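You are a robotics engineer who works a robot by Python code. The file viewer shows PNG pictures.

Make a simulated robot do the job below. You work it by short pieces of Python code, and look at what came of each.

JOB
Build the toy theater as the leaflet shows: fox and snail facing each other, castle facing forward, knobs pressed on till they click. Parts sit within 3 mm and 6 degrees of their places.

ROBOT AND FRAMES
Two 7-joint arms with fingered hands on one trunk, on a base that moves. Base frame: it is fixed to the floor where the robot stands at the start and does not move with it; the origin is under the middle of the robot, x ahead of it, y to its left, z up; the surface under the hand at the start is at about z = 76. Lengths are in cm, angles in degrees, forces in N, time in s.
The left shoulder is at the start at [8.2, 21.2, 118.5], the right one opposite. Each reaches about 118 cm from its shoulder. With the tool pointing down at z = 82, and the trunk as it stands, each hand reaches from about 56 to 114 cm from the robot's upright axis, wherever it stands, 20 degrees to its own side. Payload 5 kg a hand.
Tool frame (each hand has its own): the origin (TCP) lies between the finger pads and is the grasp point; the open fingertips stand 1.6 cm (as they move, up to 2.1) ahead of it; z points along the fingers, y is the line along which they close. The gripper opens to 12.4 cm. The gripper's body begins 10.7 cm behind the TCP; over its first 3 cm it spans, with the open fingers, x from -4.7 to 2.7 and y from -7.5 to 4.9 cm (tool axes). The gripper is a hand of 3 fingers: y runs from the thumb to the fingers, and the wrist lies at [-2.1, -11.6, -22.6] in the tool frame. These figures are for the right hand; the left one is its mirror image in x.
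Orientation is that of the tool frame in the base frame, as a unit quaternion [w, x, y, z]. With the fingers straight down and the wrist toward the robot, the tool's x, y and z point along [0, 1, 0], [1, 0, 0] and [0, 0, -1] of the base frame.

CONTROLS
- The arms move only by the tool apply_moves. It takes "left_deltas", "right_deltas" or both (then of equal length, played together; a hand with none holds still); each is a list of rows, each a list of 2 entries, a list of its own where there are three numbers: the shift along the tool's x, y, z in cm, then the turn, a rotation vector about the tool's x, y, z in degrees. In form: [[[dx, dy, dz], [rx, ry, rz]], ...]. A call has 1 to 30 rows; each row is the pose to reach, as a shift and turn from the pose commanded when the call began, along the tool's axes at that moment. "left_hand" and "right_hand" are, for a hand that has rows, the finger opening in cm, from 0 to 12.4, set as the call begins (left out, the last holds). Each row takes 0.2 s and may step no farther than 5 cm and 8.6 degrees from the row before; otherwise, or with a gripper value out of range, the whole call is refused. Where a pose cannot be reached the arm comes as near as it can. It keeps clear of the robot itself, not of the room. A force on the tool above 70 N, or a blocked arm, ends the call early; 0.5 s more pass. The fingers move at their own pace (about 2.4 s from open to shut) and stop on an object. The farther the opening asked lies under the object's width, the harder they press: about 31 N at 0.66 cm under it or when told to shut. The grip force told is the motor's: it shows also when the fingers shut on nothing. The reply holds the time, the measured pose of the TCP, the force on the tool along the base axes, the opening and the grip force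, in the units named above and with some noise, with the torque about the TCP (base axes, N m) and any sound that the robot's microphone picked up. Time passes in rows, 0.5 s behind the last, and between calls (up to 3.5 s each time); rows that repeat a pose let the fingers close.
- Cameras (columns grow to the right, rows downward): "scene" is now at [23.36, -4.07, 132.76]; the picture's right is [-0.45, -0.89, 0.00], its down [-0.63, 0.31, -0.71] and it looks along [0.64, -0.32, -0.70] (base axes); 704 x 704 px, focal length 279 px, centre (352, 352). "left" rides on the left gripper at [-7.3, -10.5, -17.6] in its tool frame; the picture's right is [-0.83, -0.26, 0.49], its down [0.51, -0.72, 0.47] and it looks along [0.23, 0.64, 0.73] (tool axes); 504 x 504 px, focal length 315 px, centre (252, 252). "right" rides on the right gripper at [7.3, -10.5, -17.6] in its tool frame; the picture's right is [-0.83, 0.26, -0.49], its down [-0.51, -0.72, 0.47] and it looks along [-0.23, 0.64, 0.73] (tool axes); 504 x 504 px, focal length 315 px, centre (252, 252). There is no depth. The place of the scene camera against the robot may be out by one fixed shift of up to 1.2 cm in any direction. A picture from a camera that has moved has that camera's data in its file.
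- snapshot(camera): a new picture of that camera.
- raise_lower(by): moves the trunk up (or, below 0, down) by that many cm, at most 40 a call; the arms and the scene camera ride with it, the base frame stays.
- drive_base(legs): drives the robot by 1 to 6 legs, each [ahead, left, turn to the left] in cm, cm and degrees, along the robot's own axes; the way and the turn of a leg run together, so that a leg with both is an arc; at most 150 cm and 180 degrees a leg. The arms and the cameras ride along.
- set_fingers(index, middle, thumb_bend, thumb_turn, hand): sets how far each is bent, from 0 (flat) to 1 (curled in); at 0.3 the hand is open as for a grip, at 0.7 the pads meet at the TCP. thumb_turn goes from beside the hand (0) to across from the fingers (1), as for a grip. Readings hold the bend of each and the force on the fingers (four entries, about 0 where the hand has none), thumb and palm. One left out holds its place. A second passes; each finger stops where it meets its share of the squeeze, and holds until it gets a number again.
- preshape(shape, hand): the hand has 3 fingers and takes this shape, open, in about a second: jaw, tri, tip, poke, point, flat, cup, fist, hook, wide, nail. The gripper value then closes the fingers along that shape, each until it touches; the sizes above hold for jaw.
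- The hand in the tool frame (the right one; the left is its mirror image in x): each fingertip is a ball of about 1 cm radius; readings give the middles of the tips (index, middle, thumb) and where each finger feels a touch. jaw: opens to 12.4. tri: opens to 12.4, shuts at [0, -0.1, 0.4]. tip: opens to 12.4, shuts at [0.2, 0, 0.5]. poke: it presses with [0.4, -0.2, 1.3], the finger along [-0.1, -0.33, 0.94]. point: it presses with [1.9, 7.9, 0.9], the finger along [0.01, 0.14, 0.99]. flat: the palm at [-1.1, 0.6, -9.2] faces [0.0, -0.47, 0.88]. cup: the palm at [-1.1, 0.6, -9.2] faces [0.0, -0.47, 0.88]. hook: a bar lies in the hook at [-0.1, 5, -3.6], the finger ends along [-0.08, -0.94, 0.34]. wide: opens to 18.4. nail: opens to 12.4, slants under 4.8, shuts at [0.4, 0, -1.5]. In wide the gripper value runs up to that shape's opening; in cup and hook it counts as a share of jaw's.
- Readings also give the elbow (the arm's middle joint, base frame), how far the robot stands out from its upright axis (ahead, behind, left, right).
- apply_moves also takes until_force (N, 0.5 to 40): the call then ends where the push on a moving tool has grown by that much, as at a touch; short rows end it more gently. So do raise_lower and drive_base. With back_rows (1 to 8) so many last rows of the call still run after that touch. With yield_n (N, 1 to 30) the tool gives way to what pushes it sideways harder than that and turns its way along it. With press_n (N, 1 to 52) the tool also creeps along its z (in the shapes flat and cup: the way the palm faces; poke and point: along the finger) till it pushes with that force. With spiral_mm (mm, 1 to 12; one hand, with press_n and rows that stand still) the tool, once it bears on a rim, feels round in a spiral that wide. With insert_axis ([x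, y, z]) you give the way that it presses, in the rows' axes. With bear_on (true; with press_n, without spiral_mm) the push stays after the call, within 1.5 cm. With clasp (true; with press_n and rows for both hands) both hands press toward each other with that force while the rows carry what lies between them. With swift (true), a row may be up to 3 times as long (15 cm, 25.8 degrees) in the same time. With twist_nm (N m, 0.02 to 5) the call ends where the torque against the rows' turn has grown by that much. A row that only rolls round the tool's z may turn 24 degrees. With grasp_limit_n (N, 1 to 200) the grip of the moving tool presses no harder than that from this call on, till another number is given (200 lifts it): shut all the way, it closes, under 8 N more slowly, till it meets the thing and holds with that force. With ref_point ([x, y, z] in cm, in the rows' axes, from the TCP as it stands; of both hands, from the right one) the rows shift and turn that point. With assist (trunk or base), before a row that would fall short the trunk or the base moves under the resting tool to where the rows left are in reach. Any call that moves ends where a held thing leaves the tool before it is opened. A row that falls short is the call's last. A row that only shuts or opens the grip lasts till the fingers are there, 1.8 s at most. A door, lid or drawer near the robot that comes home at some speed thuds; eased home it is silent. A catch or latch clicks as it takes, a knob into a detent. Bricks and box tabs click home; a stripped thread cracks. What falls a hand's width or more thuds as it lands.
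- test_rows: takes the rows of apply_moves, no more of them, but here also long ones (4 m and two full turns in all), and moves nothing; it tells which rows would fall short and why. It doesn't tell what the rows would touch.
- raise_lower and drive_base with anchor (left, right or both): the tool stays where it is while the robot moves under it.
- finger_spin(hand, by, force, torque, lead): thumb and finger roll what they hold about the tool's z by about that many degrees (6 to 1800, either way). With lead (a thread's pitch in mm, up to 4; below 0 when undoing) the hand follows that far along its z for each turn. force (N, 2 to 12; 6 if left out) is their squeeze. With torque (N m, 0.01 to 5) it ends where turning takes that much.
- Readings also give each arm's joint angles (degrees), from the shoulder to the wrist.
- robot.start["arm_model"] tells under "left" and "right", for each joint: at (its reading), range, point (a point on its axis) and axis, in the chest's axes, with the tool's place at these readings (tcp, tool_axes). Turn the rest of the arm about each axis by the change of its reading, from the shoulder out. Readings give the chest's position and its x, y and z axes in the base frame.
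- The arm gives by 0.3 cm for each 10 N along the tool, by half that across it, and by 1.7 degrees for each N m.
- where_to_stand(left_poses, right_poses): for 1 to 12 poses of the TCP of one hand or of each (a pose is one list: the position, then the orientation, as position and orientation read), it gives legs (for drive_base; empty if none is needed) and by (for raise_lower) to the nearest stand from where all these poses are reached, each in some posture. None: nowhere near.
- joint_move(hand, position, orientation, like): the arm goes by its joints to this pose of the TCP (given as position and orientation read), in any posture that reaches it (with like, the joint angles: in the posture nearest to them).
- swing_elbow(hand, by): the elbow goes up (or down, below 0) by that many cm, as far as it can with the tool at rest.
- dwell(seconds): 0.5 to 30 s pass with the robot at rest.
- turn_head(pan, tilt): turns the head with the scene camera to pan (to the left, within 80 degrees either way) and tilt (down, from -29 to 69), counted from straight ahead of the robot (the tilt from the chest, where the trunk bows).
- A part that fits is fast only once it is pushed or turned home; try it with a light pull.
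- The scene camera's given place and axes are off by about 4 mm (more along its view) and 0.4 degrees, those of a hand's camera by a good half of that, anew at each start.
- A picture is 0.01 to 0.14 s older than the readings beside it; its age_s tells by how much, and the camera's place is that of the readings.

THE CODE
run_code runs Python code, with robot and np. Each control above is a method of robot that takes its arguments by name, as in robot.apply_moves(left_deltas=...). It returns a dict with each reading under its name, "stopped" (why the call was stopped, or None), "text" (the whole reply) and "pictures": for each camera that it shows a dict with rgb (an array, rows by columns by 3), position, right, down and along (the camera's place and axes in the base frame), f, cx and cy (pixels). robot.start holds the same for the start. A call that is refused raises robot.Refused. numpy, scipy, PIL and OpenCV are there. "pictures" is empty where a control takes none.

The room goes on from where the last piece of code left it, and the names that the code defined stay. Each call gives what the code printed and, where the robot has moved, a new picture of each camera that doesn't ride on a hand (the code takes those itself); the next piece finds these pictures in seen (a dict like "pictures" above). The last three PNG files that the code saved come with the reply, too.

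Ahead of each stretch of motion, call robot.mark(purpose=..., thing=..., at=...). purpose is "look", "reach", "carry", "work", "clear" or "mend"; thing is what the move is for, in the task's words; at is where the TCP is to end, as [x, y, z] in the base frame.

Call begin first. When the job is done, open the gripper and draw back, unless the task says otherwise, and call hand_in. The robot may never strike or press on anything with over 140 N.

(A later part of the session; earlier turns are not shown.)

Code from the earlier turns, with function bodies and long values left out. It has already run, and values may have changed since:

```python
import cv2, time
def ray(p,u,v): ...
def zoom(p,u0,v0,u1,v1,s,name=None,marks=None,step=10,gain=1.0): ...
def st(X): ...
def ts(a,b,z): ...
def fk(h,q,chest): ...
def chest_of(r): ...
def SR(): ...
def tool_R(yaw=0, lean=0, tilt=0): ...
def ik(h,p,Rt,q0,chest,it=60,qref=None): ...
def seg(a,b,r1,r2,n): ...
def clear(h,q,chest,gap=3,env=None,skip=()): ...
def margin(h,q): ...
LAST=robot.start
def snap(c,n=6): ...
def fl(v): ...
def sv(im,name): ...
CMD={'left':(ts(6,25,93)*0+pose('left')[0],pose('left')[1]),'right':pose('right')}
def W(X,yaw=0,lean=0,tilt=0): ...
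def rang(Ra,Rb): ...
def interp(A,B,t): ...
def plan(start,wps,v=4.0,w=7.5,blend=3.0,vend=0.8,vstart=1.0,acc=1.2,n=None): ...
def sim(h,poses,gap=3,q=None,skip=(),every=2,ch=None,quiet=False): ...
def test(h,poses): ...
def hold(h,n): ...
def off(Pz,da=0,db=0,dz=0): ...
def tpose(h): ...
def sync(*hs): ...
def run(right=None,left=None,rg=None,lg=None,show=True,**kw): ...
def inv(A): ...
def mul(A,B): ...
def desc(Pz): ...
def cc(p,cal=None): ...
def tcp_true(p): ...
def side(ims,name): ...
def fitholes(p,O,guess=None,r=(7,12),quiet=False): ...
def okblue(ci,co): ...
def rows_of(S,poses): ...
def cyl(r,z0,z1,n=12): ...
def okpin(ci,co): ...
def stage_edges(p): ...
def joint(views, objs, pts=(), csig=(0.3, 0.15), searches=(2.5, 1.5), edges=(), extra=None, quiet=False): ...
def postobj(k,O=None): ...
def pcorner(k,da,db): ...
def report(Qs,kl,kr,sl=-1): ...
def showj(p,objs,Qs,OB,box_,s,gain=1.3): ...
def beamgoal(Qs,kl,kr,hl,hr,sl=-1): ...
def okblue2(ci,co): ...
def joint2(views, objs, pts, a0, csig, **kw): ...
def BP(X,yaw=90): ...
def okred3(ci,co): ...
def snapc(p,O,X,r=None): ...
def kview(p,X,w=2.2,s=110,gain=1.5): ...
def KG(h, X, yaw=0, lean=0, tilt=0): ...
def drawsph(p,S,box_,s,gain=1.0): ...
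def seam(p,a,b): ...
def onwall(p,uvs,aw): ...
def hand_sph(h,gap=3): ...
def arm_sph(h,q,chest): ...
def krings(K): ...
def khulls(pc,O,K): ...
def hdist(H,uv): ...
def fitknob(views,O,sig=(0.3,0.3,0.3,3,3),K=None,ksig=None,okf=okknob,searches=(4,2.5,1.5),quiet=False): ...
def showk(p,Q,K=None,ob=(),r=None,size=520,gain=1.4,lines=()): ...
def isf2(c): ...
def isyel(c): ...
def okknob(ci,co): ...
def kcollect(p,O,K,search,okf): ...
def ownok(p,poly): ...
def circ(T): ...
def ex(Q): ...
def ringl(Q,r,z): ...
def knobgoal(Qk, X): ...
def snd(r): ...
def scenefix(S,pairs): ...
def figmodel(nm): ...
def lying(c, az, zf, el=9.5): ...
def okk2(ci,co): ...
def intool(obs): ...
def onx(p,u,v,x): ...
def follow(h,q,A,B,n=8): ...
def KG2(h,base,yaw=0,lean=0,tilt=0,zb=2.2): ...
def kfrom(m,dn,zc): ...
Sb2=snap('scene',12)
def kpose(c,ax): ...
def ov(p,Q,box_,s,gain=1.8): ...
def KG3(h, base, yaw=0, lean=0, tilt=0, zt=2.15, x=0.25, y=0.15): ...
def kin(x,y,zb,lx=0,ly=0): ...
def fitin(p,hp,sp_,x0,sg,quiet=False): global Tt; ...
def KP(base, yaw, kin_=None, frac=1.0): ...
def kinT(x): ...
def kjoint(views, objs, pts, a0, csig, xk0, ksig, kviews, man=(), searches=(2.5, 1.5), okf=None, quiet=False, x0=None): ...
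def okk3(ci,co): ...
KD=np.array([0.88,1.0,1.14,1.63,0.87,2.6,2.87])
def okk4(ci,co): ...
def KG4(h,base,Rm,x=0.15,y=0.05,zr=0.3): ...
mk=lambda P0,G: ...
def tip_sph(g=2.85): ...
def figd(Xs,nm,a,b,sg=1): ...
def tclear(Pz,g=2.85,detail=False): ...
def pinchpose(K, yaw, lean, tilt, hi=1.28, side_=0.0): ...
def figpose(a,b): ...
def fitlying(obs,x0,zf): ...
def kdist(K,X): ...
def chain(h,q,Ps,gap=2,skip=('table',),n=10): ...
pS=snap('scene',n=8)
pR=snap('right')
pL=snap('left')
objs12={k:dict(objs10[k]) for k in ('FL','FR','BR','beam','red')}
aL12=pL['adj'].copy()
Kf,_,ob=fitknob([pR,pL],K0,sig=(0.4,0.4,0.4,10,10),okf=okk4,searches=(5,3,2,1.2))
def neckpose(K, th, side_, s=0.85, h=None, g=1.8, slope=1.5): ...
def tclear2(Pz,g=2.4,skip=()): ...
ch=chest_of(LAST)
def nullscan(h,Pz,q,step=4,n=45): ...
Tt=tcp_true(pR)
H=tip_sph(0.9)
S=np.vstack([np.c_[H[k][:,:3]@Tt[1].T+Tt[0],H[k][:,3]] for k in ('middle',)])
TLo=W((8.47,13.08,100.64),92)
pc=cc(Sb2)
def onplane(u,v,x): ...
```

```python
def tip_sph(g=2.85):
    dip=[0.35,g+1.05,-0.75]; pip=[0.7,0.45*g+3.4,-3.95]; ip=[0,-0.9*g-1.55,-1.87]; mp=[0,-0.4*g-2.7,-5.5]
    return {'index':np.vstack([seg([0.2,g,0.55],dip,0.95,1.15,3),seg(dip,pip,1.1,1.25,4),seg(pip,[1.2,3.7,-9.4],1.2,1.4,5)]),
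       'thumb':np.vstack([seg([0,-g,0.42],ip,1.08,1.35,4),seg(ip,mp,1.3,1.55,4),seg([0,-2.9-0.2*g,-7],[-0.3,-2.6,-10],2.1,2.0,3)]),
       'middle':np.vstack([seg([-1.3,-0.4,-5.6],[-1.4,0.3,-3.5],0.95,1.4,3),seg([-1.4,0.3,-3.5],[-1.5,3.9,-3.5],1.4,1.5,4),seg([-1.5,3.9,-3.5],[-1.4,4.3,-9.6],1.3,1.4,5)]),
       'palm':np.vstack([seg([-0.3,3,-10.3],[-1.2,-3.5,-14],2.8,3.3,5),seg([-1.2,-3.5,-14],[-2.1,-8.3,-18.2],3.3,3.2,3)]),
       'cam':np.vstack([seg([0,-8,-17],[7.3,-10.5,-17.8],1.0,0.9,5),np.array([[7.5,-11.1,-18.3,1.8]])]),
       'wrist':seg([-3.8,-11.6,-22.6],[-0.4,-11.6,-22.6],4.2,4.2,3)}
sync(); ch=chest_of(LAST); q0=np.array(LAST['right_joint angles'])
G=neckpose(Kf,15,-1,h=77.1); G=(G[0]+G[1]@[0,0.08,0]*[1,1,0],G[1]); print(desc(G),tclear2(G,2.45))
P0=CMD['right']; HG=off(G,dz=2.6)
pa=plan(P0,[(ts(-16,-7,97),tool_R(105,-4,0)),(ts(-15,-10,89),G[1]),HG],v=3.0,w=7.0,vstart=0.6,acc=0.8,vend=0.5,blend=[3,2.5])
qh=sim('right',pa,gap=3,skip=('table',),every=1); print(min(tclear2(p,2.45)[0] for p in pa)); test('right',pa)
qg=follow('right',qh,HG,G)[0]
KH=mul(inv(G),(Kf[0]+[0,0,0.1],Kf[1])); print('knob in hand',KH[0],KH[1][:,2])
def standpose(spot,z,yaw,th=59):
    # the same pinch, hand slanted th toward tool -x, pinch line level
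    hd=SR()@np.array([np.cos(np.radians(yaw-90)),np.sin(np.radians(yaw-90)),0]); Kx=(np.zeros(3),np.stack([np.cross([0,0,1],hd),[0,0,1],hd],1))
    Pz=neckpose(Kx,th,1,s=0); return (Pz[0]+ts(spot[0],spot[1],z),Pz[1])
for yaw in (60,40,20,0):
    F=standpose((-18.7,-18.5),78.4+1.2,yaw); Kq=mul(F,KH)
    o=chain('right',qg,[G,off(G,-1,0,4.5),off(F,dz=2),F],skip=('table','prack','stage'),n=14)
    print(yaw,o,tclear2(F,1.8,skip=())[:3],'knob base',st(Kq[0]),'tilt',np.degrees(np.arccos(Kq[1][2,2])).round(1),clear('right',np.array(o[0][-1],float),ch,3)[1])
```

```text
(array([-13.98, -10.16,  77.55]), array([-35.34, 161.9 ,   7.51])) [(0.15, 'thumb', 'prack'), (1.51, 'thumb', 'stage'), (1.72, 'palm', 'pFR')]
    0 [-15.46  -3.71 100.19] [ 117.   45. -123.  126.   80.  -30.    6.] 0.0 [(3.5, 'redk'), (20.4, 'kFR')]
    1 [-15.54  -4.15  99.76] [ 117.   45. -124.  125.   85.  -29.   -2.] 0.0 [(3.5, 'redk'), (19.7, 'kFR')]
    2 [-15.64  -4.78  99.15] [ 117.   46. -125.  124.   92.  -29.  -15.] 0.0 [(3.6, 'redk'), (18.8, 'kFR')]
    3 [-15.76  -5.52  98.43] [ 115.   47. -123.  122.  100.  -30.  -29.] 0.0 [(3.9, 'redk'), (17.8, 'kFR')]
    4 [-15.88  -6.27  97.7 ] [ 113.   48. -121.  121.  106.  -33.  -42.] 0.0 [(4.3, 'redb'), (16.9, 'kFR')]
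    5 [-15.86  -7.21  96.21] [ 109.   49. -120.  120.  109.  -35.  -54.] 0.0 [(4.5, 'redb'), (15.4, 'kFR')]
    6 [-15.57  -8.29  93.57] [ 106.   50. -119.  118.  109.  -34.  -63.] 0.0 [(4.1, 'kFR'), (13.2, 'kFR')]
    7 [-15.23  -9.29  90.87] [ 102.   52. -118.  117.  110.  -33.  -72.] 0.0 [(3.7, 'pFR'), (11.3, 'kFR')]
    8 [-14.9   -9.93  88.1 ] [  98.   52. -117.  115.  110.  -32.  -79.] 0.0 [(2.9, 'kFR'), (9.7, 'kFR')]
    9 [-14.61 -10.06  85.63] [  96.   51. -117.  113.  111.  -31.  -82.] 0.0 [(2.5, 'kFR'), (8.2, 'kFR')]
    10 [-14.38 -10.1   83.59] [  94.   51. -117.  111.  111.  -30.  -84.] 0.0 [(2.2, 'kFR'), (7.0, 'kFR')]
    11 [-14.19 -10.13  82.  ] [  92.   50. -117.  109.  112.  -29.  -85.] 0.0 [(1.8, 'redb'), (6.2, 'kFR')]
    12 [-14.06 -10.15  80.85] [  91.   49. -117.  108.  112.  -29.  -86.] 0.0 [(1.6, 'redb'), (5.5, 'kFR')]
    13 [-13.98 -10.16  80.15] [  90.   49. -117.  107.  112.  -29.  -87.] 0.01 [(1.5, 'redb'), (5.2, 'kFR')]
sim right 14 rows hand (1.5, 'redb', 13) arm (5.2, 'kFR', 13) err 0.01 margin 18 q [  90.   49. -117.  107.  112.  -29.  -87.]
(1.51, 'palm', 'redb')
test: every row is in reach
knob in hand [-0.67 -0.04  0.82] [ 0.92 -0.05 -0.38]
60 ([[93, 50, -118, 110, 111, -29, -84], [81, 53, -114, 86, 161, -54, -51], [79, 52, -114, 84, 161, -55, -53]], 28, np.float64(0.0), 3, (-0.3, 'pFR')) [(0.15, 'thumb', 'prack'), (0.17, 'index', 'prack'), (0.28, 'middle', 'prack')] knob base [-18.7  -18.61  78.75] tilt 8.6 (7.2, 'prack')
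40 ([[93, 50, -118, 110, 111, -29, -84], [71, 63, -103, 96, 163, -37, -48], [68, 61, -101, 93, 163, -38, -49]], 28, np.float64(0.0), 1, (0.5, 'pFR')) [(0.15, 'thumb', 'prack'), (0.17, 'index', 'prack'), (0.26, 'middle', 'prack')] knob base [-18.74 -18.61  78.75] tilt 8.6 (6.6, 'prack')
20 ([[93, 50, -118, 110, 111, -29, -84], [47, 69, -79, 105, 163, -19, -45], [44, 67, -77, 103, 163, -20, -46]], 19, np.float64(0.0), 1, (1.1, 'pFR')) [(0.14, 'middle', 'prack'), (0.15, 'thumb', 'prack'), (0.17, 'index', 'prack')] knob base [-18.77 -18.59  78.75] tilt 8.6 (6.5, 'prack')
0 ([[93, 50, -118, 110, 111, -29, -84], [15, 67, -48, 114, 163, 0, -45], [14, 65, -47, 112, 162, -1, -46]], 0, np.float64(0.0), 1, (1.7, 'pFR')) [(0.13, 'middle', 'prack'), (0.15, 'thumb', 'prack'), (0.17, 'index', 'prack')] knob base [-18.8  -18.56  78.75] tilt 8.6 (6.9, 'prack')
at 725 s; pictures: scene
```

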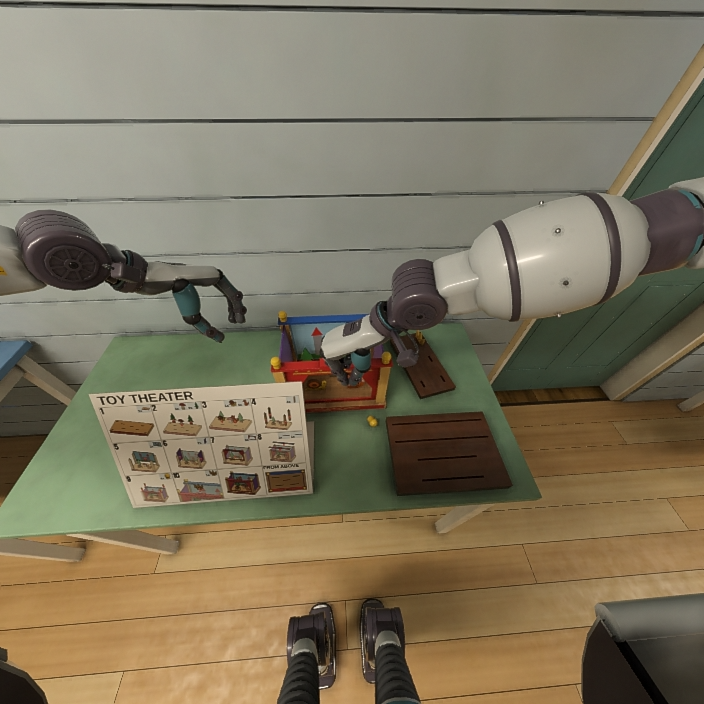

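```python
sk=('table','prack','stage')
print('same branch')
for spot in ((-18.7,-22),(-18.7,-27),(-23.7,-22),(-23.7,-27)):
  for yaw in (65,80,95):
    F=standpose(spot,78.4+1.2,yaw); V=(ts(-17.5,-13,82.5),interp(G,F,0.1)[1])
    o=chain('right',qg,[G,off(G,-0.7,0,3.5),V,off(F,dz=2),F],skip=sk,n=14); print(spot,yaw,o[0][-1],o[1:])
print('round')
for spot in ((-18.7,-18.5),(-23.7,-18.5)):
  for yaw in (0,-15,-30):
    F=standpose(spot,78.4+1.2,yaw); V=(ts(-19,-13,83),tool_R(45,0,0))
    o=chain('right',qg,[G,off(G,-0.7,0,3.5),V,off(F,dz=2),F],skip=sk,n=14); print(spot,yaw,o[0][-3:],o[1:])
```

```text
same branch
(-18.7, -22) 65 [81, 51, -116, 80, 160, -62, -55] (28, np.float64(0.0), 4, (1.8, 'pFR'))
(-18.7, -22) 80 [83, 44, -118, 74, 156, -72, -59] (28, np.float64(0.0), 8, (1.3, 'pFR'))
(-18.7, -22) 95 [85, 38, -121, 69, 151, -81, -63] (28, np.float64(0.0), 13, (0.9, 'pFR'))
(-18.7, -27) 65 [81, 54, -116, 76, 161, -66, -58] (28, np.float64(0.0), 3, (1.8, 'pFR'))
(-18.7, -27) 80 [83, 47, -119, 71, 156, -76, -61] (28, np.float64(0.0), 8, (1.8, 'pFR'))
(-18.7, -27) 95 [85, 40, -122, 67, 150, -85, -66] (28, np.float64(0.0), 14, (1.8, 'pFR'))
(-23.7, -22) 65 [81, 56, -117, 87, 159, -57, -56] (28, np.float64(0.0), 5, (1.8, 'pFR'))
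(-23.7, -22) 80 [84, 49, -120, 82, 154, -67, -58] (28, np.float64(0.0), 10, (1.8, 'pFR'))
(-23.7, -22) 95 [86, 42, -123, 79, 149, -76, -61] (28, np.float64(0.0), 15, (1.8, 'pFR'))
(-23.7, -27) 65 [81, 58, -118, 84, 159, -62, -59] (28, np.float64(0.0), 5, (1.8, 'pFR'))
(-23.7, -27) 80 [84, 51, -121, 80, 154, -71, -61] (28, np.float64(0.0), 10, (1.8, 'pFR'))
(-23.7, -27) 95 [86, 45, -123, 77, 149, -79, -65] (28, np.float64(0.0), 15, (1.8, 'pFR'))
round
(-18.7, -18.5) 0 [[71, 61, -97, 127, 29, -42, 42], [14, 67, -47, 114, 22, 0, 96], [15, 65, -48, 112, 21, 1, 95]] (0, np.float64(0.01), 15, (1.8, 'pFR'))
(-18.7, -18.5) -15 [[71, 61, -97, 127, 29, -42, 42], [-3, 59, -31, 120, -18, -15, 133], [-3, 57, -31, 117, -20, -13, 133]] (11, np.float64(0.01), 15, (1.8, 'pFR'))
(-18.7, -18.5) -30 [[71, 61, -97, 127, 29, -42, 42], [1, 59, -42, 124, -38, -36, 157], [1, 58, -42, 122, -41, -34, 158]] (11, np.float64(0.01), 14, (1.8, 'pFR'))
(-23.7, -18.5) 0 [[71, 61, -97, 127, 29, -42, 42], [0, 66, -36, 118, 9, -1, 105], [1, 65, -38, 116, 8, 1, 104]] (0, np.float64(0.01), 15, (1.8, 'pFR'))
(-23.7, -18.5) -15 [[71, 61, -97, 127, 29, -42, 42], [-11, 60, -28, 124, -33, -15, 145], [-11, 58, -28, 121, -34, -13, 145]] (11, np.float64(0.01), 15, (1.8, 'pFR'))
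(-23.7, -18.5) -30 [[71, 61, -97, 127, 29, -42, 42], [-1, 63, -46, 127, -47, -40, 166], [-1, 61, -46, 125, -50, -39, 167]] (11, np.float64(0.01), 5, (1.8, 'pFR'))
at 725 s; pictures: none, as the robot has not moved
```

```python
robot.mark(purpose='mend',thing='yellow knob',at=fl(G[0]))
r=run(right=pa,rg=3.0)
pR=snap('right'); pL=snap('left')
Q12b,OB=joint2([pR,pL],objs12,[],[np.zeros(6),aL12],csig=(0.2,0.12),searches=(5,3,1.5))
def ovk(p,K,box_,s,gain=1.4): 
    im=zoom(p,*box_,s,gain=gain); pc=cc(p)
    for H in khulls(pc,K,KD): cv2.polylines(im,[np.round(((H-np.array(box_[:2]))*s-0.5)*16).astype(np.int32)],True,(0,255,255),1,cv2.LINE_AA,4)
    return im
side([ovk(pR,Kf,(190,260,300,380),7),ovk(pL,Kf,(424,250,504,330),10)],'j.png')
side([pL['rgb'],pR['rgb']],'l.png')
```

```text
right at [-13.99 -10.02  80.09] err [-0.01  0.14 -0.05] rot [ 0.13  0.12 -0.15]
t 728.2 stopped: None
  right F [ 0.1   0.03 -0.5 ] T [ 0.02 -0.01  0.03] gap 2.85 grip 0.1 [0.1, 0.0, 0.0, 0.1, 0.0, 0.0] tips [[0.24, 2.55, 0.42], [-1.27, -0.32, -5.73], [0.02, -2.59, 0.43]] touch None
     q [89.4, 49.2, -115.7, 107.1, 112.3, -29.0, -87.0] [(1.5, 'redb'), (5.1, 'kFR')]
edges [('r', 'FL', 2), ('r', 'FR', 94), ('l', 'FL', 14), ('l', 'FR', 6), ('l', 'BR', 2), ('l', 'beam', 33), ('l', 'red', 103)]
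pts 
right adj [-0.17 -0.19  0.  ] [ 0.    0.01 -0.  ]
left adj [-0.05  0.01 -0.02] [ 0.03 -0.02  0.01]
at 728 s; pictures: scene, j.png, l.png
```

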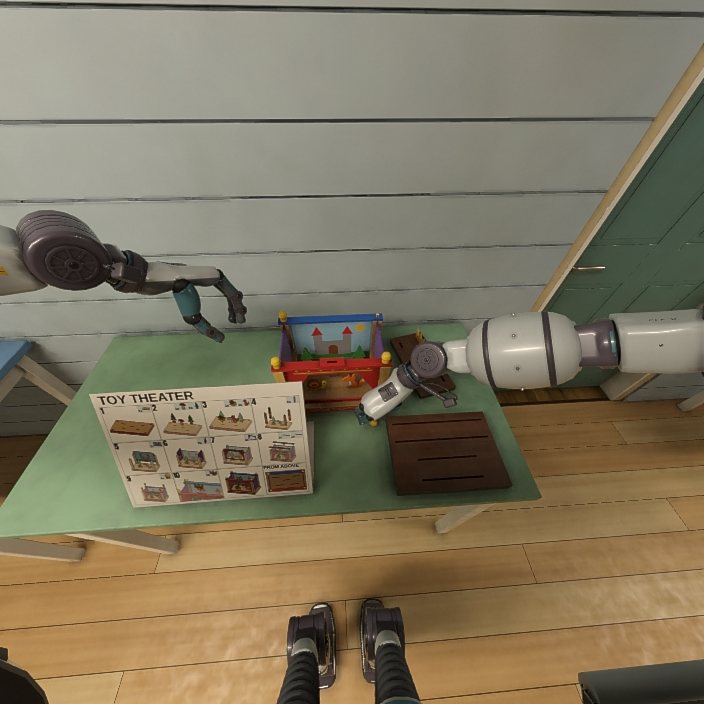

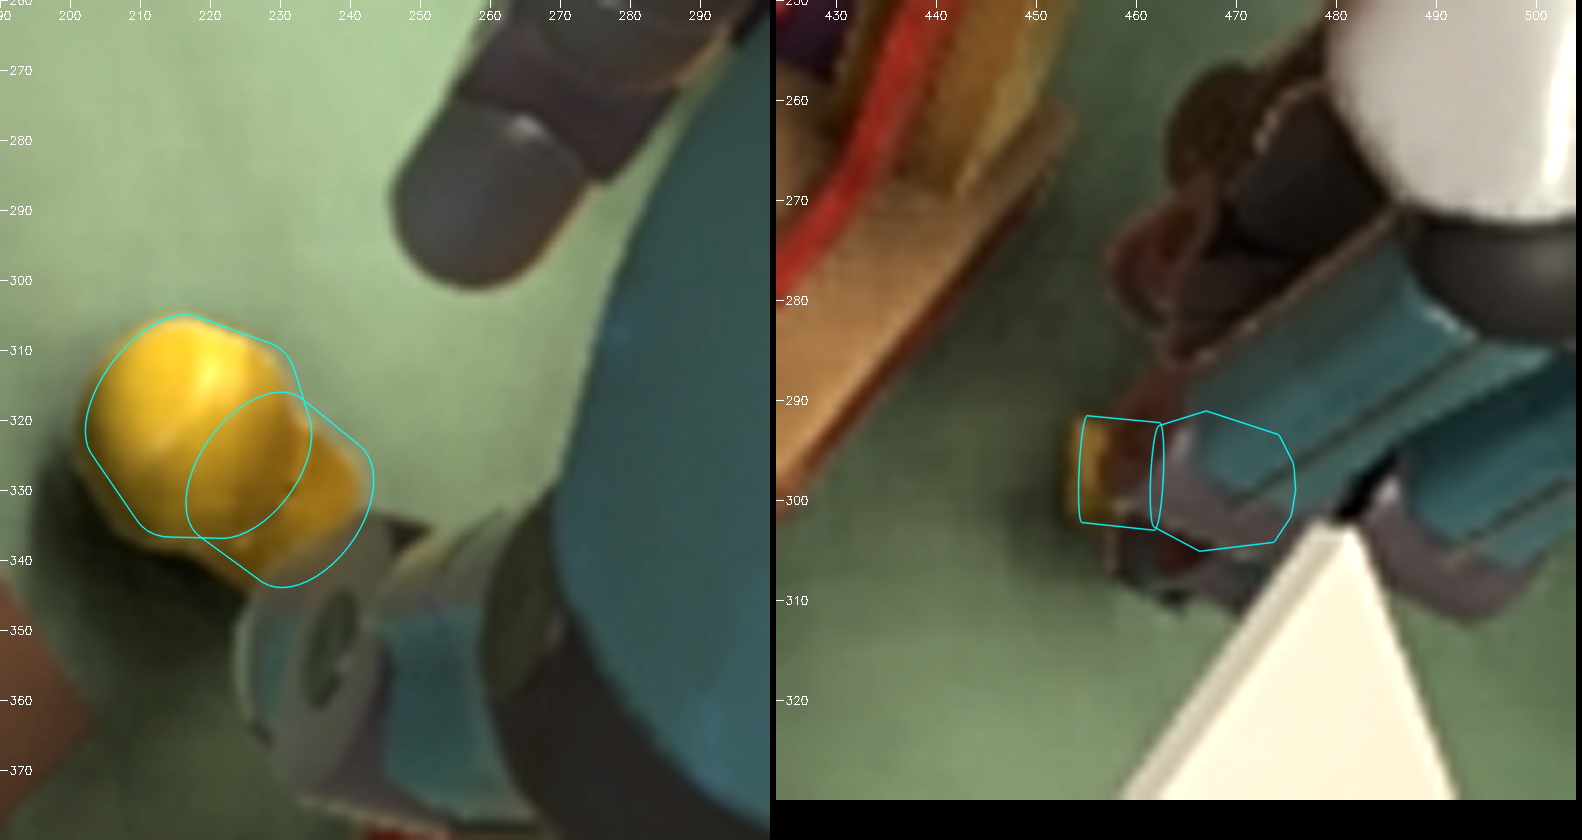

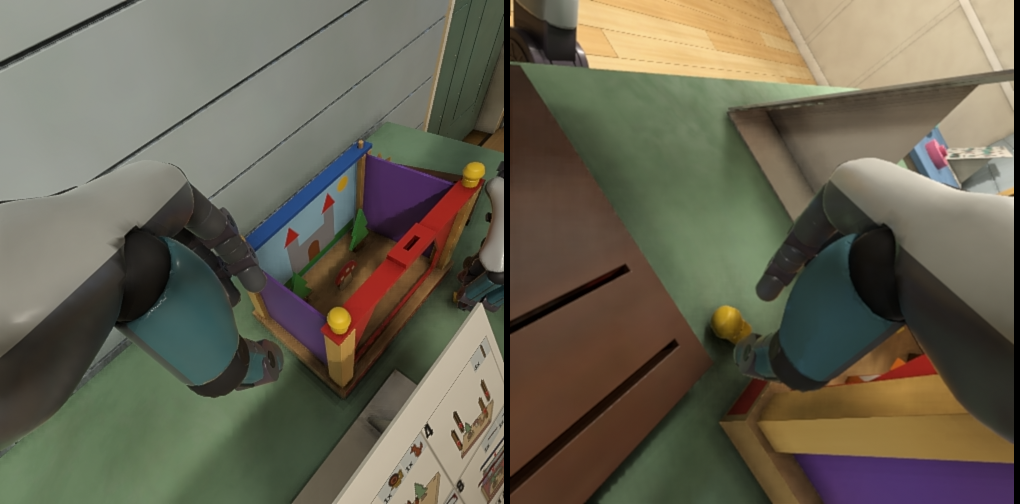

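```python
pR.pop('adj',None)
K0=lying(st(Kf[0]+Kf[1]@[0,0,1.7])[:2],-152,76.0,el=9)
Kg_,_,ob=fitknob([pR],K0,sig=(0.4,0.02,0.4,1,8),okf=okk4,searches=(5,3,2,1.2))
hp_=[o[2] for o in ob if o[1]==1]; sp2=[o[2] for o in ob if o[1]==0]
Kg_=fitlying([(pR,hp_,sp2)],list(st(Kg_[0]+Kg_[1]@[0,0,1.7])[:2])+[-152],76.0)
sv(showk(pR,Kg_,ob=ob,size=700,gain=1.2),'j.png')
sync('right'); G=neckpose(Kg_,15,-1,h=77.15); G=(G[0]+G[1]@[0,0.05,0]*[1,1,0],G[1]); print(desc(G),desc(CMD['right']),rang(G[1],CMD['right'][1]))
for t,r_ in (([0.24,2.55,0.5],0.95),([0.02,-2.59,0.43],1.08)): print(round(min(kdist(Kg_,G[0]+G[1]@np.array(t)+[0,0,d])[0]-r_ for d in np.arange(0,3,0.1)),2),st(G[0]+G[1]@np.array(t)))
```

```text
knob n [[4, 22]] rms 0.35 base [-13.05  -9.89  76.86] ridge [-14.55 -10.63  77.13] lean(a,b) [-50.7 -25. ] sd [0.02 0.02 0.02 0.94 1.34] 
lying [ -14.56  -10.64 -153.83] rms 0.4 base [-13.05  -9.89  76.86] top [-15.6  -11.15  77.31]
(array([-13.83, -10.24,  77.6 ]), array([-33.  , 162.33,   7.22])) (array([-13.99, -10.02,  80.09]), array([-35.12, 162.02,   7.71])) 1.5128567736567229
0.7 [-14.94  -7.92  77.14]
0.49 [-12.73 -12.57  77.08]
at 728 s; pictures: j.png
```

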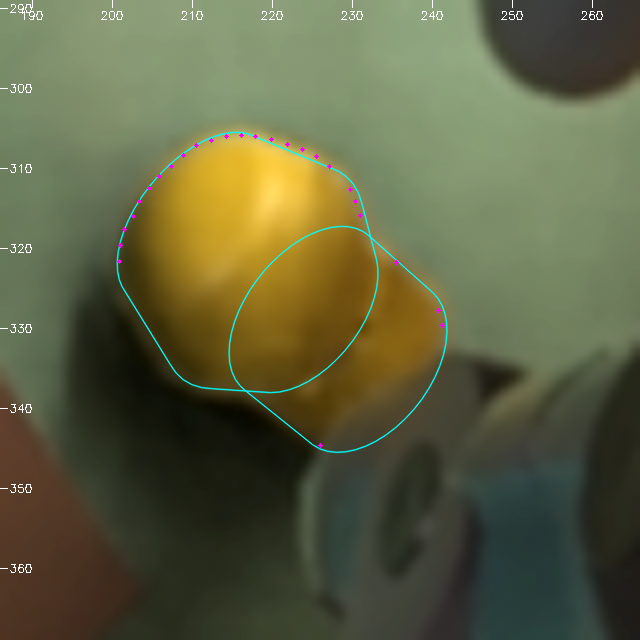

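```python
pR=snap('right'); pS=snap('scene')
from PIL import Image
Image.fromarray(pR['rgb'].astype(np.uint8)).resize((1008,1008),Image.LANCZOS).save('r.png')
Image.fromarray(pS['rgb'].astype(np.uint8)).resize((1408,1408),Image.LANCZOS).save('s.png')
print(LAST['text'])
```

```text
t: 728.2
left_position: [85.14, -8.46, 109.76]
left_orientation: [0.059, 0.908, 0.393, -0.137]
left_contact_force: [-0.8, 0.2, 0.4]
left_ft_torque: [-0.03, 0.01, 0.0]
left_finger_gap: 3.85
left_grasp_force: 0.1
left_shape: jaw
left_bend: [0.58, 0.58, 0.58, 1.0]
left_finger forces: [0.0, 0.0, 0.0, 0.0, 0.0, 0.0]
left_fingertips: [[-0.87, 2.82, 0.52], [1.57, 2.77, 0.5], [0.02, -3.01, 0.22]]
left_joint angles: [124.9, 69.7, -121.4, 121.9, -91.5, 36.6, -149.9]
left_elbow: [62.06, 43.66, 140.86]
right_position: [69.84, -36.28, 80.16]
right_orientation: [0.128, -0.07, 0.989, 0.031]
right_contact_force: [0.1, 0.0, -0.5]
right_ft_torque: [0.02, -0.02, 0.03]
right_finger_gap: 2.85
right_grasp_force: 0.1
right_shape: tip
right_bend: [0.59, 0.93, 0.61, 1.0]
right_finger forces: [0.1, 0.0, 0.0, 0.1, 0.0, 0.0]
right_fingertips: [[0.24, 2.55, 0.42], [-1.27, -0.32, -5.73], [0.02, -2.59, 0.43]]
right_joint angles: [89.4, 49.2, -115.7, 107.1, 112.3, -29.0, -87.0]
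right_elbow: [41.33, -75.65, 125.8]
right joints allow a turn about the tool's z of: [20.0, -190.0]
trunk travel left (down, up): [-53.5, 2.8]
robot x, y, heading: [23.47, -12.66, -16.5]
stands out: [66.8, 26.0, 73.9, 64.5]
chest position: [24.1, -12.73, 135.79]
chest axes: [[0.9346, -0.2725, -0.2289], [0.2799, 0.96, 0.0], [0.2197, -0.0641, 0.9735]]
head pan, tilt: [-4.1, 49.9]
at 728 s; pictures: r.png, s.png
```

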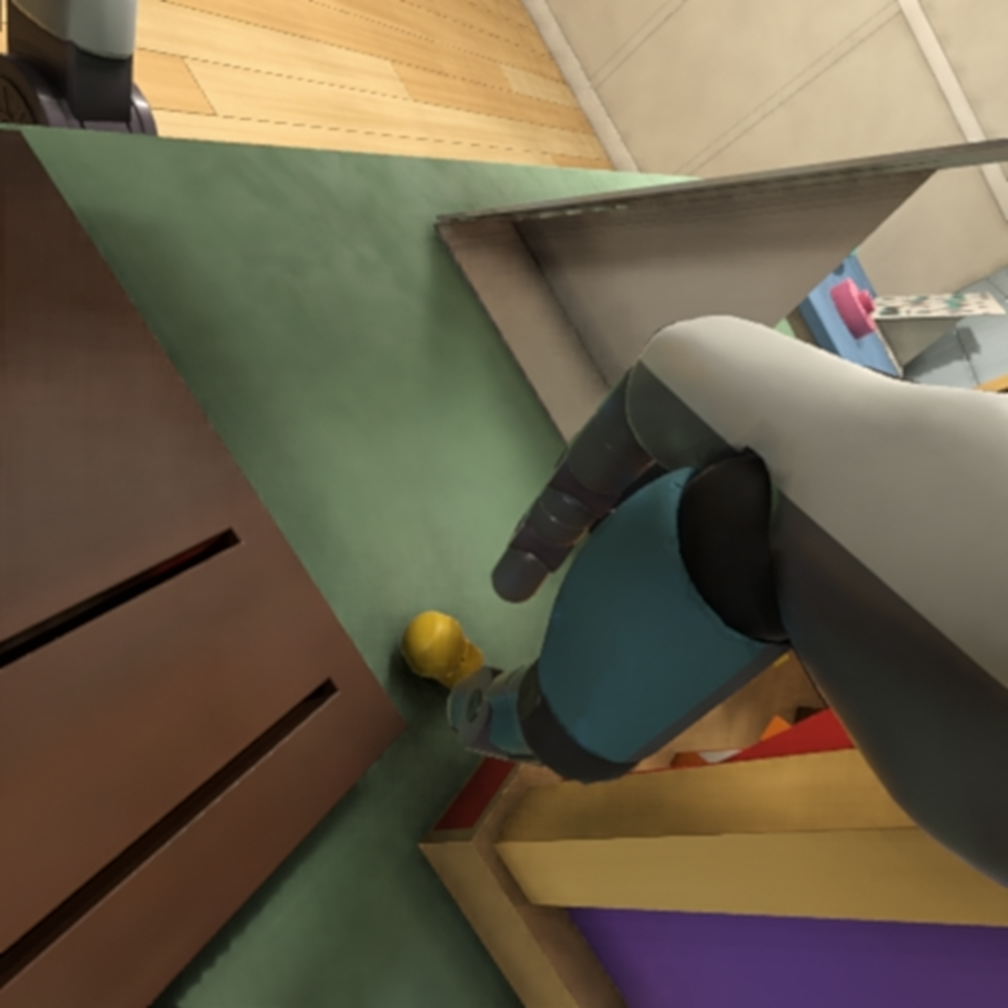

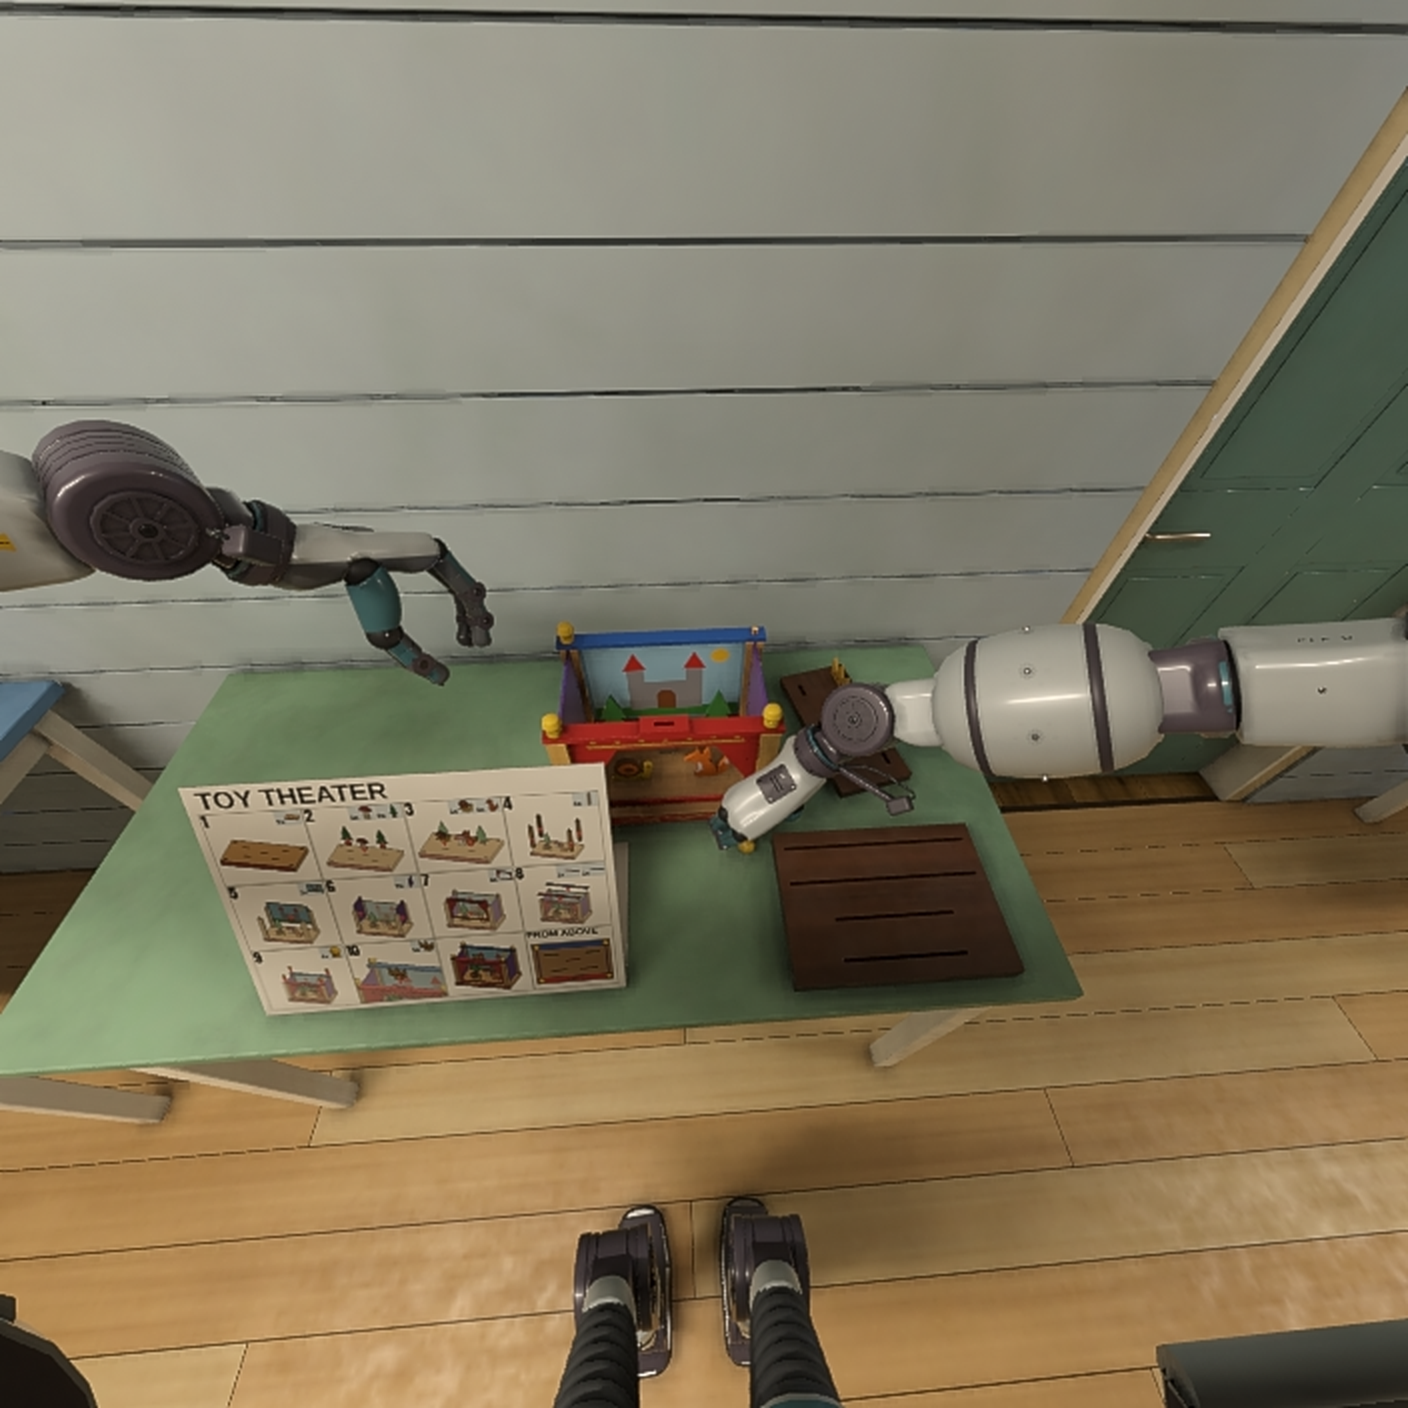

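```python
im=ovk(pR,Kg_,(185,265,285,385),7)
sv(im,'a.png')
ch=chest_of(LAST)
print(tclear2(G,2.57))
F=standpose((-23.7,-22),78.4+1.2,88)
V=(ts(-17.5,-13,82.5),interp(G,F,0.1)[1])
path=[G,off(G,-0.7,0,3.5),V,off(F,dz=2),F]
print(chain('right',np.array(LAST['right_joint angles'],float),[CMD['right']]+path,skip=('table',)))
for A,B in zip(path[:-1],path[1:]):
    print([tclear2(interp(A,B,t),1.9)[0] for t in (0.25,0.5,0.75,1)])
print(desc(G),desc(F),desc(CMD['right']))
K_in=mul(inv(G),Kg_); print(K_in)
KF=mul(F,K_in); print(st(KF[0]),SR().T@KF[1][:,2])
print(KD)
```

```text
[(0.17, 'thumb', 'prack'), (1.44, 'thumb', 'stage'), (1.81, 'palm', 'pFR')]
([[87, 48, -116, 105, 112, -27, -87], [91, 50, -117, 109, 110, -27, -83], [93, 53, -118, 111, 114, -32, -80], [86, 46, -121, 83, 151, -72, -58], [84, 45, -121, 80, 151, -72, -60]], 27, np.float64(0.0), 13, (-1.5, 'prack'))
[(0.7, 'thumb', 'prack'), (1.23, 'thumb', 'prack'), (1.74, 'thumb', 'prack'), (2.23, 'palm', 'redb')]
[(2.06, 'thumb', 'prack'), (2.02, 'thumb', 'prack'), (2.18, 'thumb', 'prack'), (2.5, 'thumb', 'prack')]
[(2.26, 'thumb', 'prack'), (2.13, 'thumb', 'prack'), (2.1, 'thumb', 'prack'), (2.13, 'middle', 'prack')]
[(1.63, 'middle', 'prack'), (1.13, 'middle', 'prack'), (0.63, 'middle', 'prack'), (0.13, 'middle', 'prack')]
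(array([-13.83, -10.24,  77.6 ]), array([-33.  , 162.33,   7.22])) (array([-23.28, -22.04,  79.74]), array([  -8.52, -120.72,   -0.17])) (array([-13.99, -10.02,  80.09]), array([-35.12, 162.02,   7.71]))
(array([-0.64, -0.02,  0.93]), array([[-0.06, -0.4 ,  0.91],
       [-1.  ,  0.04, -0.04],
       [-0.02, -0.91, -0.41]]))
[-23.75 -22.06  78.72] [-0.12  0.03  0.99]
[0.88 1.   1.14 1.63 0.87 2.6  2.87]
at 728 s; pictures: a.png
```

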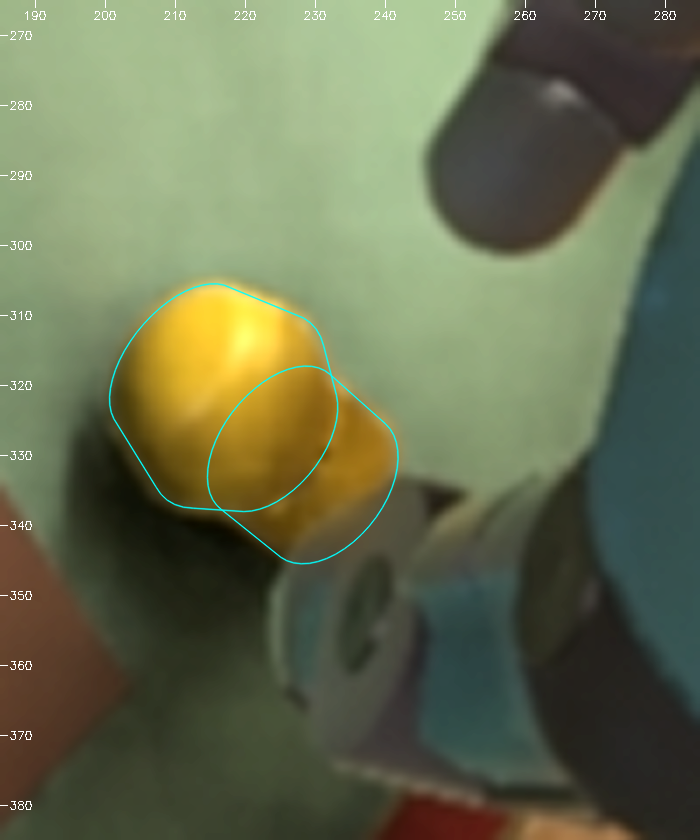

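```python
robot.mark(purpose='mend',thing='knob',at=[float(x) for x in G[0]])
A=CMD['right']
P_=[interp(A,off(G,dz=1.5),0.5),off(G,dz=1.5),off(G,dz=1.0),off(G,dz=0.6),off(G,dz=0.35),off(G,dz=0.2),off(G,dz=0.1),G]
r=run(right=P_,until_force=2.0)
pR=snap('right')
sv(ovk(pR,Kg_,(200,255,300,375),7),'a.png')
print(mul(inv(tpose('right')),Kg_))
```

```text
right at [-13.97 -10.31  77.76] err [-0.14 -0.07  0.16] rot [-0.06  0.25  0.34]
t 730.4 stopped: stopped in row 8 (right hand): the force on the tool changed by as much as was asked; the commanded pose now lies on the row's line, as far along as the tool got
  * stopped in row 8 (right hand) the force on the tool changed by as much as was asked; the commanded pose now lies on the row's line, as far along as the tool got
  right F [-0.59  0.24  0.8 ] T [-0.03  0.03 -0.01] gap 2.84 grip 0.1 [0.0, 0.1, 0.0, 0.0, 0.4, 0.0] tips [[0.24, 2.55, 0.42], [-1.27, -0.32, -5.73], [0.02, -2.59, 0.43]] touch [None, None, [0.46, -3.02, 1.76]]
     q [87.2, 48.6, -115.4, 105.3, 111.5, -27.7, -86.9] [(0.4, 'table'), (4.7, 'kFR')]
(array([-0.75, -0.02,  1.12]), array([[-0.05, -0.4 ,  0.91],
       [-1.  ,  0.04, -0.04],
       [-0.02, -0.92, -0.4 ]]))
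at 730 s; pictures: scene, a.png
```

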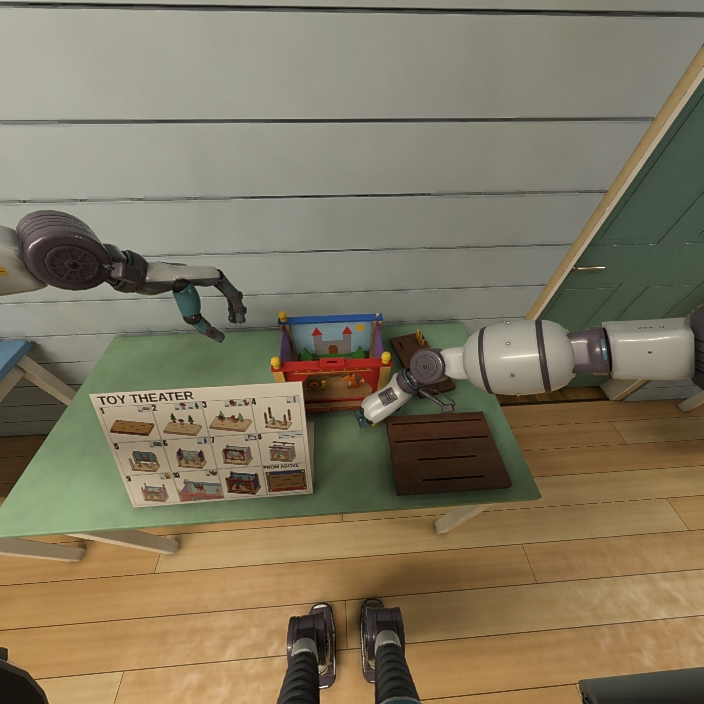

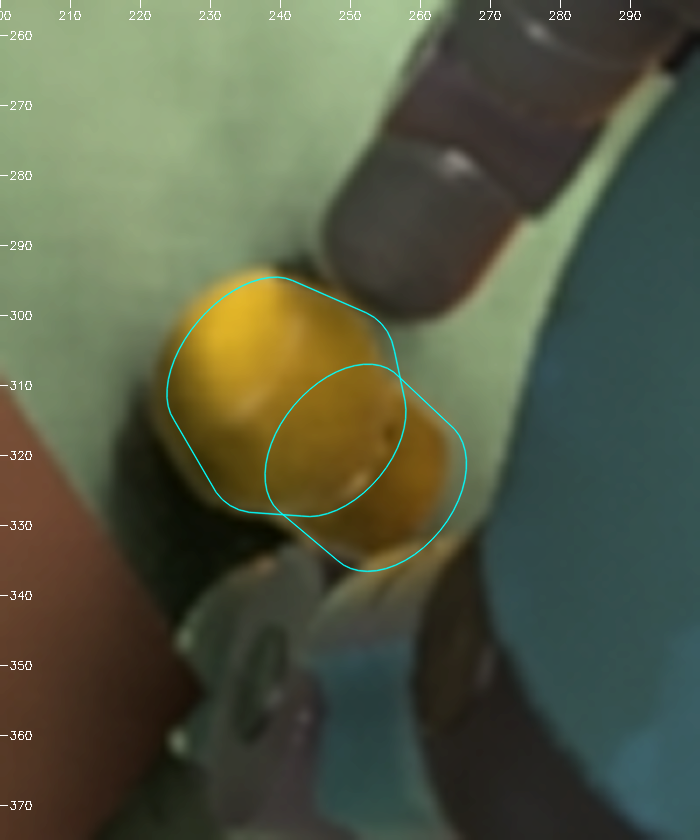

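```python
im=zoom(pR,205,270,285,350,10,gain=1.8)
sv(im,'a.png')
```

```text
at 730 s; pictures: a.png
```

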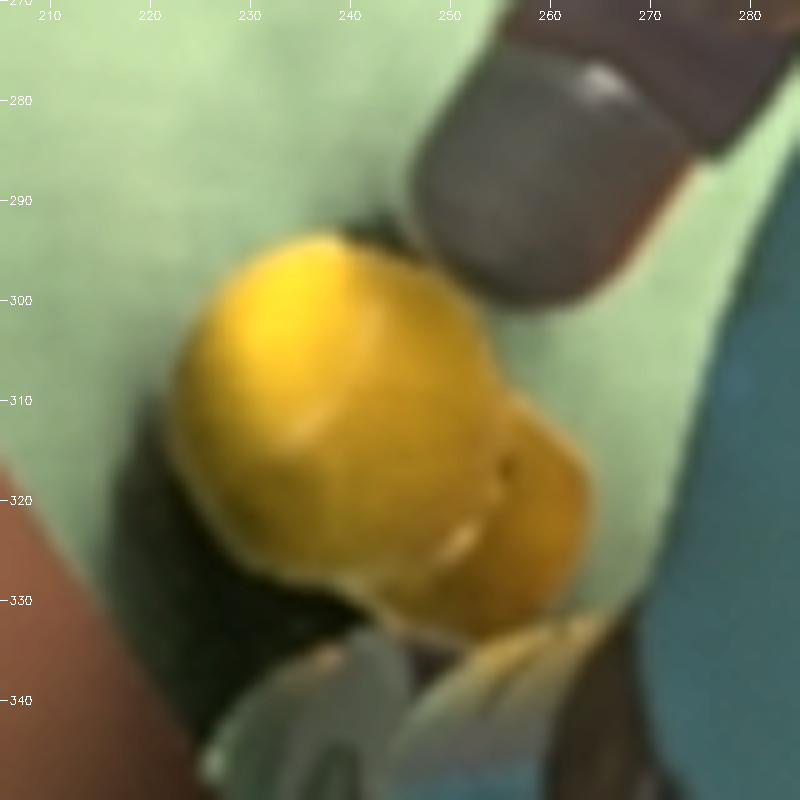

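```python
hp_=[(221.7,311),(223,305),(226,299.3),(231,295),(237.5,293.2),(244,295),(253.5,304),(223.5,318),(227,323.5),(230.5,327),(236,328.5)]
sp_=[(259,311.3),(262.5,315),(264.3,320),(263.5,326),(260,331),(245,332.3)]
for zf in (75.85,76.0,76.15):
    K=fitlying([(pR,hp_,sp_)],[-14.56,-10.64,-154],zf)
    Ki=mul(inv(tpose('right')),K); print('  neck(0.85) in tool',Ki[0]+Ki[1]@[0,0,0.85],'axis',Ki[1][:,2])
K1=fitlying([(pR,hp_,sp_)],[-14.56,-10.64,-154],76.0)
sv(ovk(pR,K1,(205,270,285,350),10,gain=1.8),'a.png')
```

```text
lying [ -14.68  -10.65 -151.83] rms 0.49 base [-13.2   -9.86  76.71] top [-15.7  -11.19  77.16]
  neck(0.85) in tool [0.18 0.01 0.89] axis [ 0.91 -0.07 -0.4 ]
lying [ -14.73  -10.79 -151.9 ] rms 0.49 base [-13.25 -10.    76.86] top [-15.75 -11.33  77.31]
  neck(0.85) in tool [ 0.24 -0.09  0.72] axis [ 0.91 -0.07 -0.4 ]
lying [ -14.78  -10.93 -151.99] rms 0.48 base [-13.3  -10.14  77.01] top [-15.8  -11.47  77.46]
  neck(0.85) in tool [ 0.3  -0.2   0.55] axis [ 0.91 -0.07 -0.4 ]
lying [ -14.73  -10.79 -151.9 ] rms 0.49 base [-13.25 -10.    76.86] top [-15.75 -11.33  77.31]
at 730 s; pictures: a.png
```

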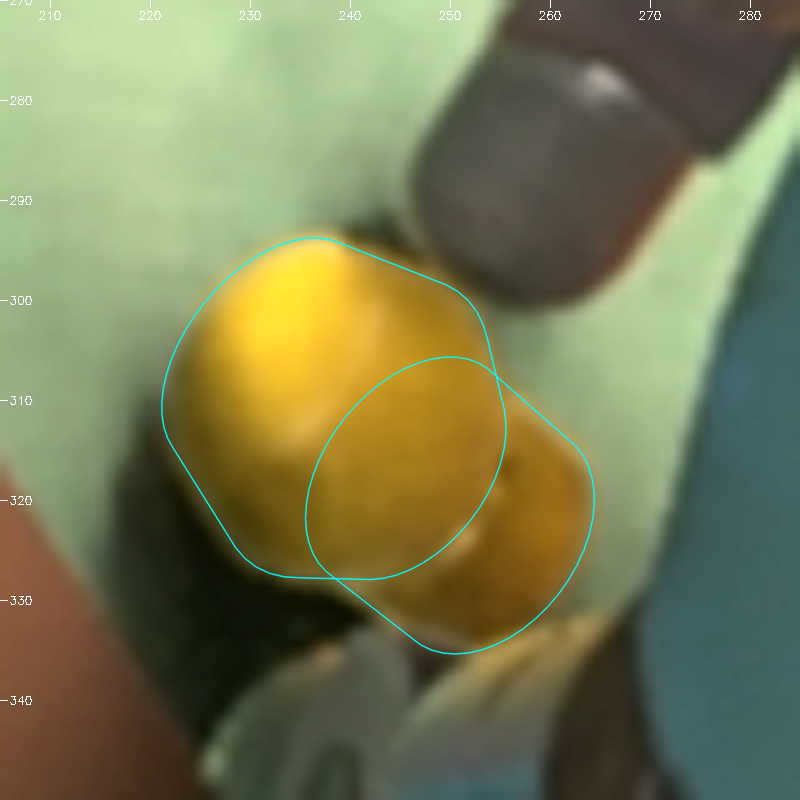

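```python
robot.mark(purpose='mend',thing='knob',at=[float(x) for x in CMD['right'][0]])
r=run(right=hold('right',4),rg=0,grasp_limit_n=5)
pR=snap('right',2); p_closed=pR
tp=r['right_touch']; ok=tp[0] is not None and tp[2] is not None and 1.2<r['right_finger_gap']<2.4
print('ok',ok)
sv(ovk(pR,K1,(205,270,285,350),10,gain=1.8),'a.png')
if ok and r['right_grasp_force']>3 and abs(tp[0][2]-tp[2][2])<0.6:
    G1=CMD['right']
    robot.mark(purpose='mend',thing='knob',at=[float(x) for x in off(F,dz=1.2)[0]])
    P_=plan(G1,[off(G1,-0.7,0,3.4),V,off(F,dz=2.4),off(F,dz=1.2)],v=2.5,w=6,blend=[1.5,2,1.0,1],vstart=0.5,vend=0.5,acc=0.6)
    print(len(P_))
    r=run(right=P_)
    pR=snap('right',2)
    sv(zoom(pR,205,270,285,350,10,gain=1.5),'b.png')
```

```text
right at [-13.96 -10.31  77.75] err [ 0.01  0.   -0.01] rot [ 0.04  0.01 -0.  ]
t 732.2 stopped: None
  right F [ 0.12 -0.03  0.19] T [-0.02 -0.02  0.01] gap 1.42 grip 5.3 [4.0, 0.0, 0.0, 0.0, 3.9, 0.0] tips [[0.39, 1.58, 0.51], [-1.33, -0.4, -6.7], [-0.05, -1.78, 0.28]] touch [[0.3, 0.84, 0.52], None, [0.31, -0.97, 0.56]]
     q [87.1, 48.6, -115.3, 105.2, 111.5, -27.7, -87.0] [(0.3, 'table'), (4.7, 'kFR')]
ok True
19
right at [-23.44 -21.92  81.18] err [-0.16  0.11  0.24] rot [-0.07 -0.16 -0.35]
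t 736.4 stopped: None
  right F [-0.18  0.26 -0.4 ] T [ 0.    0.02 -0.01] gap 1.41 grip 4.7 [4.1, 0.0, 0.0, 0.0, 3.9, 0.0] tips [[0.39, 1.58, 0.51], [-1.3, -0.43, -6.81], [0.0, -1.72, 0.26]] touch [[0.35, 0.96, 0.54], None, [0.33, -0.89, 0.5]]
     q [80.5, 48.1, -112.0, 82.4, 145.1, -73.9, -54.3] [(0.0, 'prack'), (9.0, 'frack')]
at 736 s; pictures: scene, a.png, b.png
```

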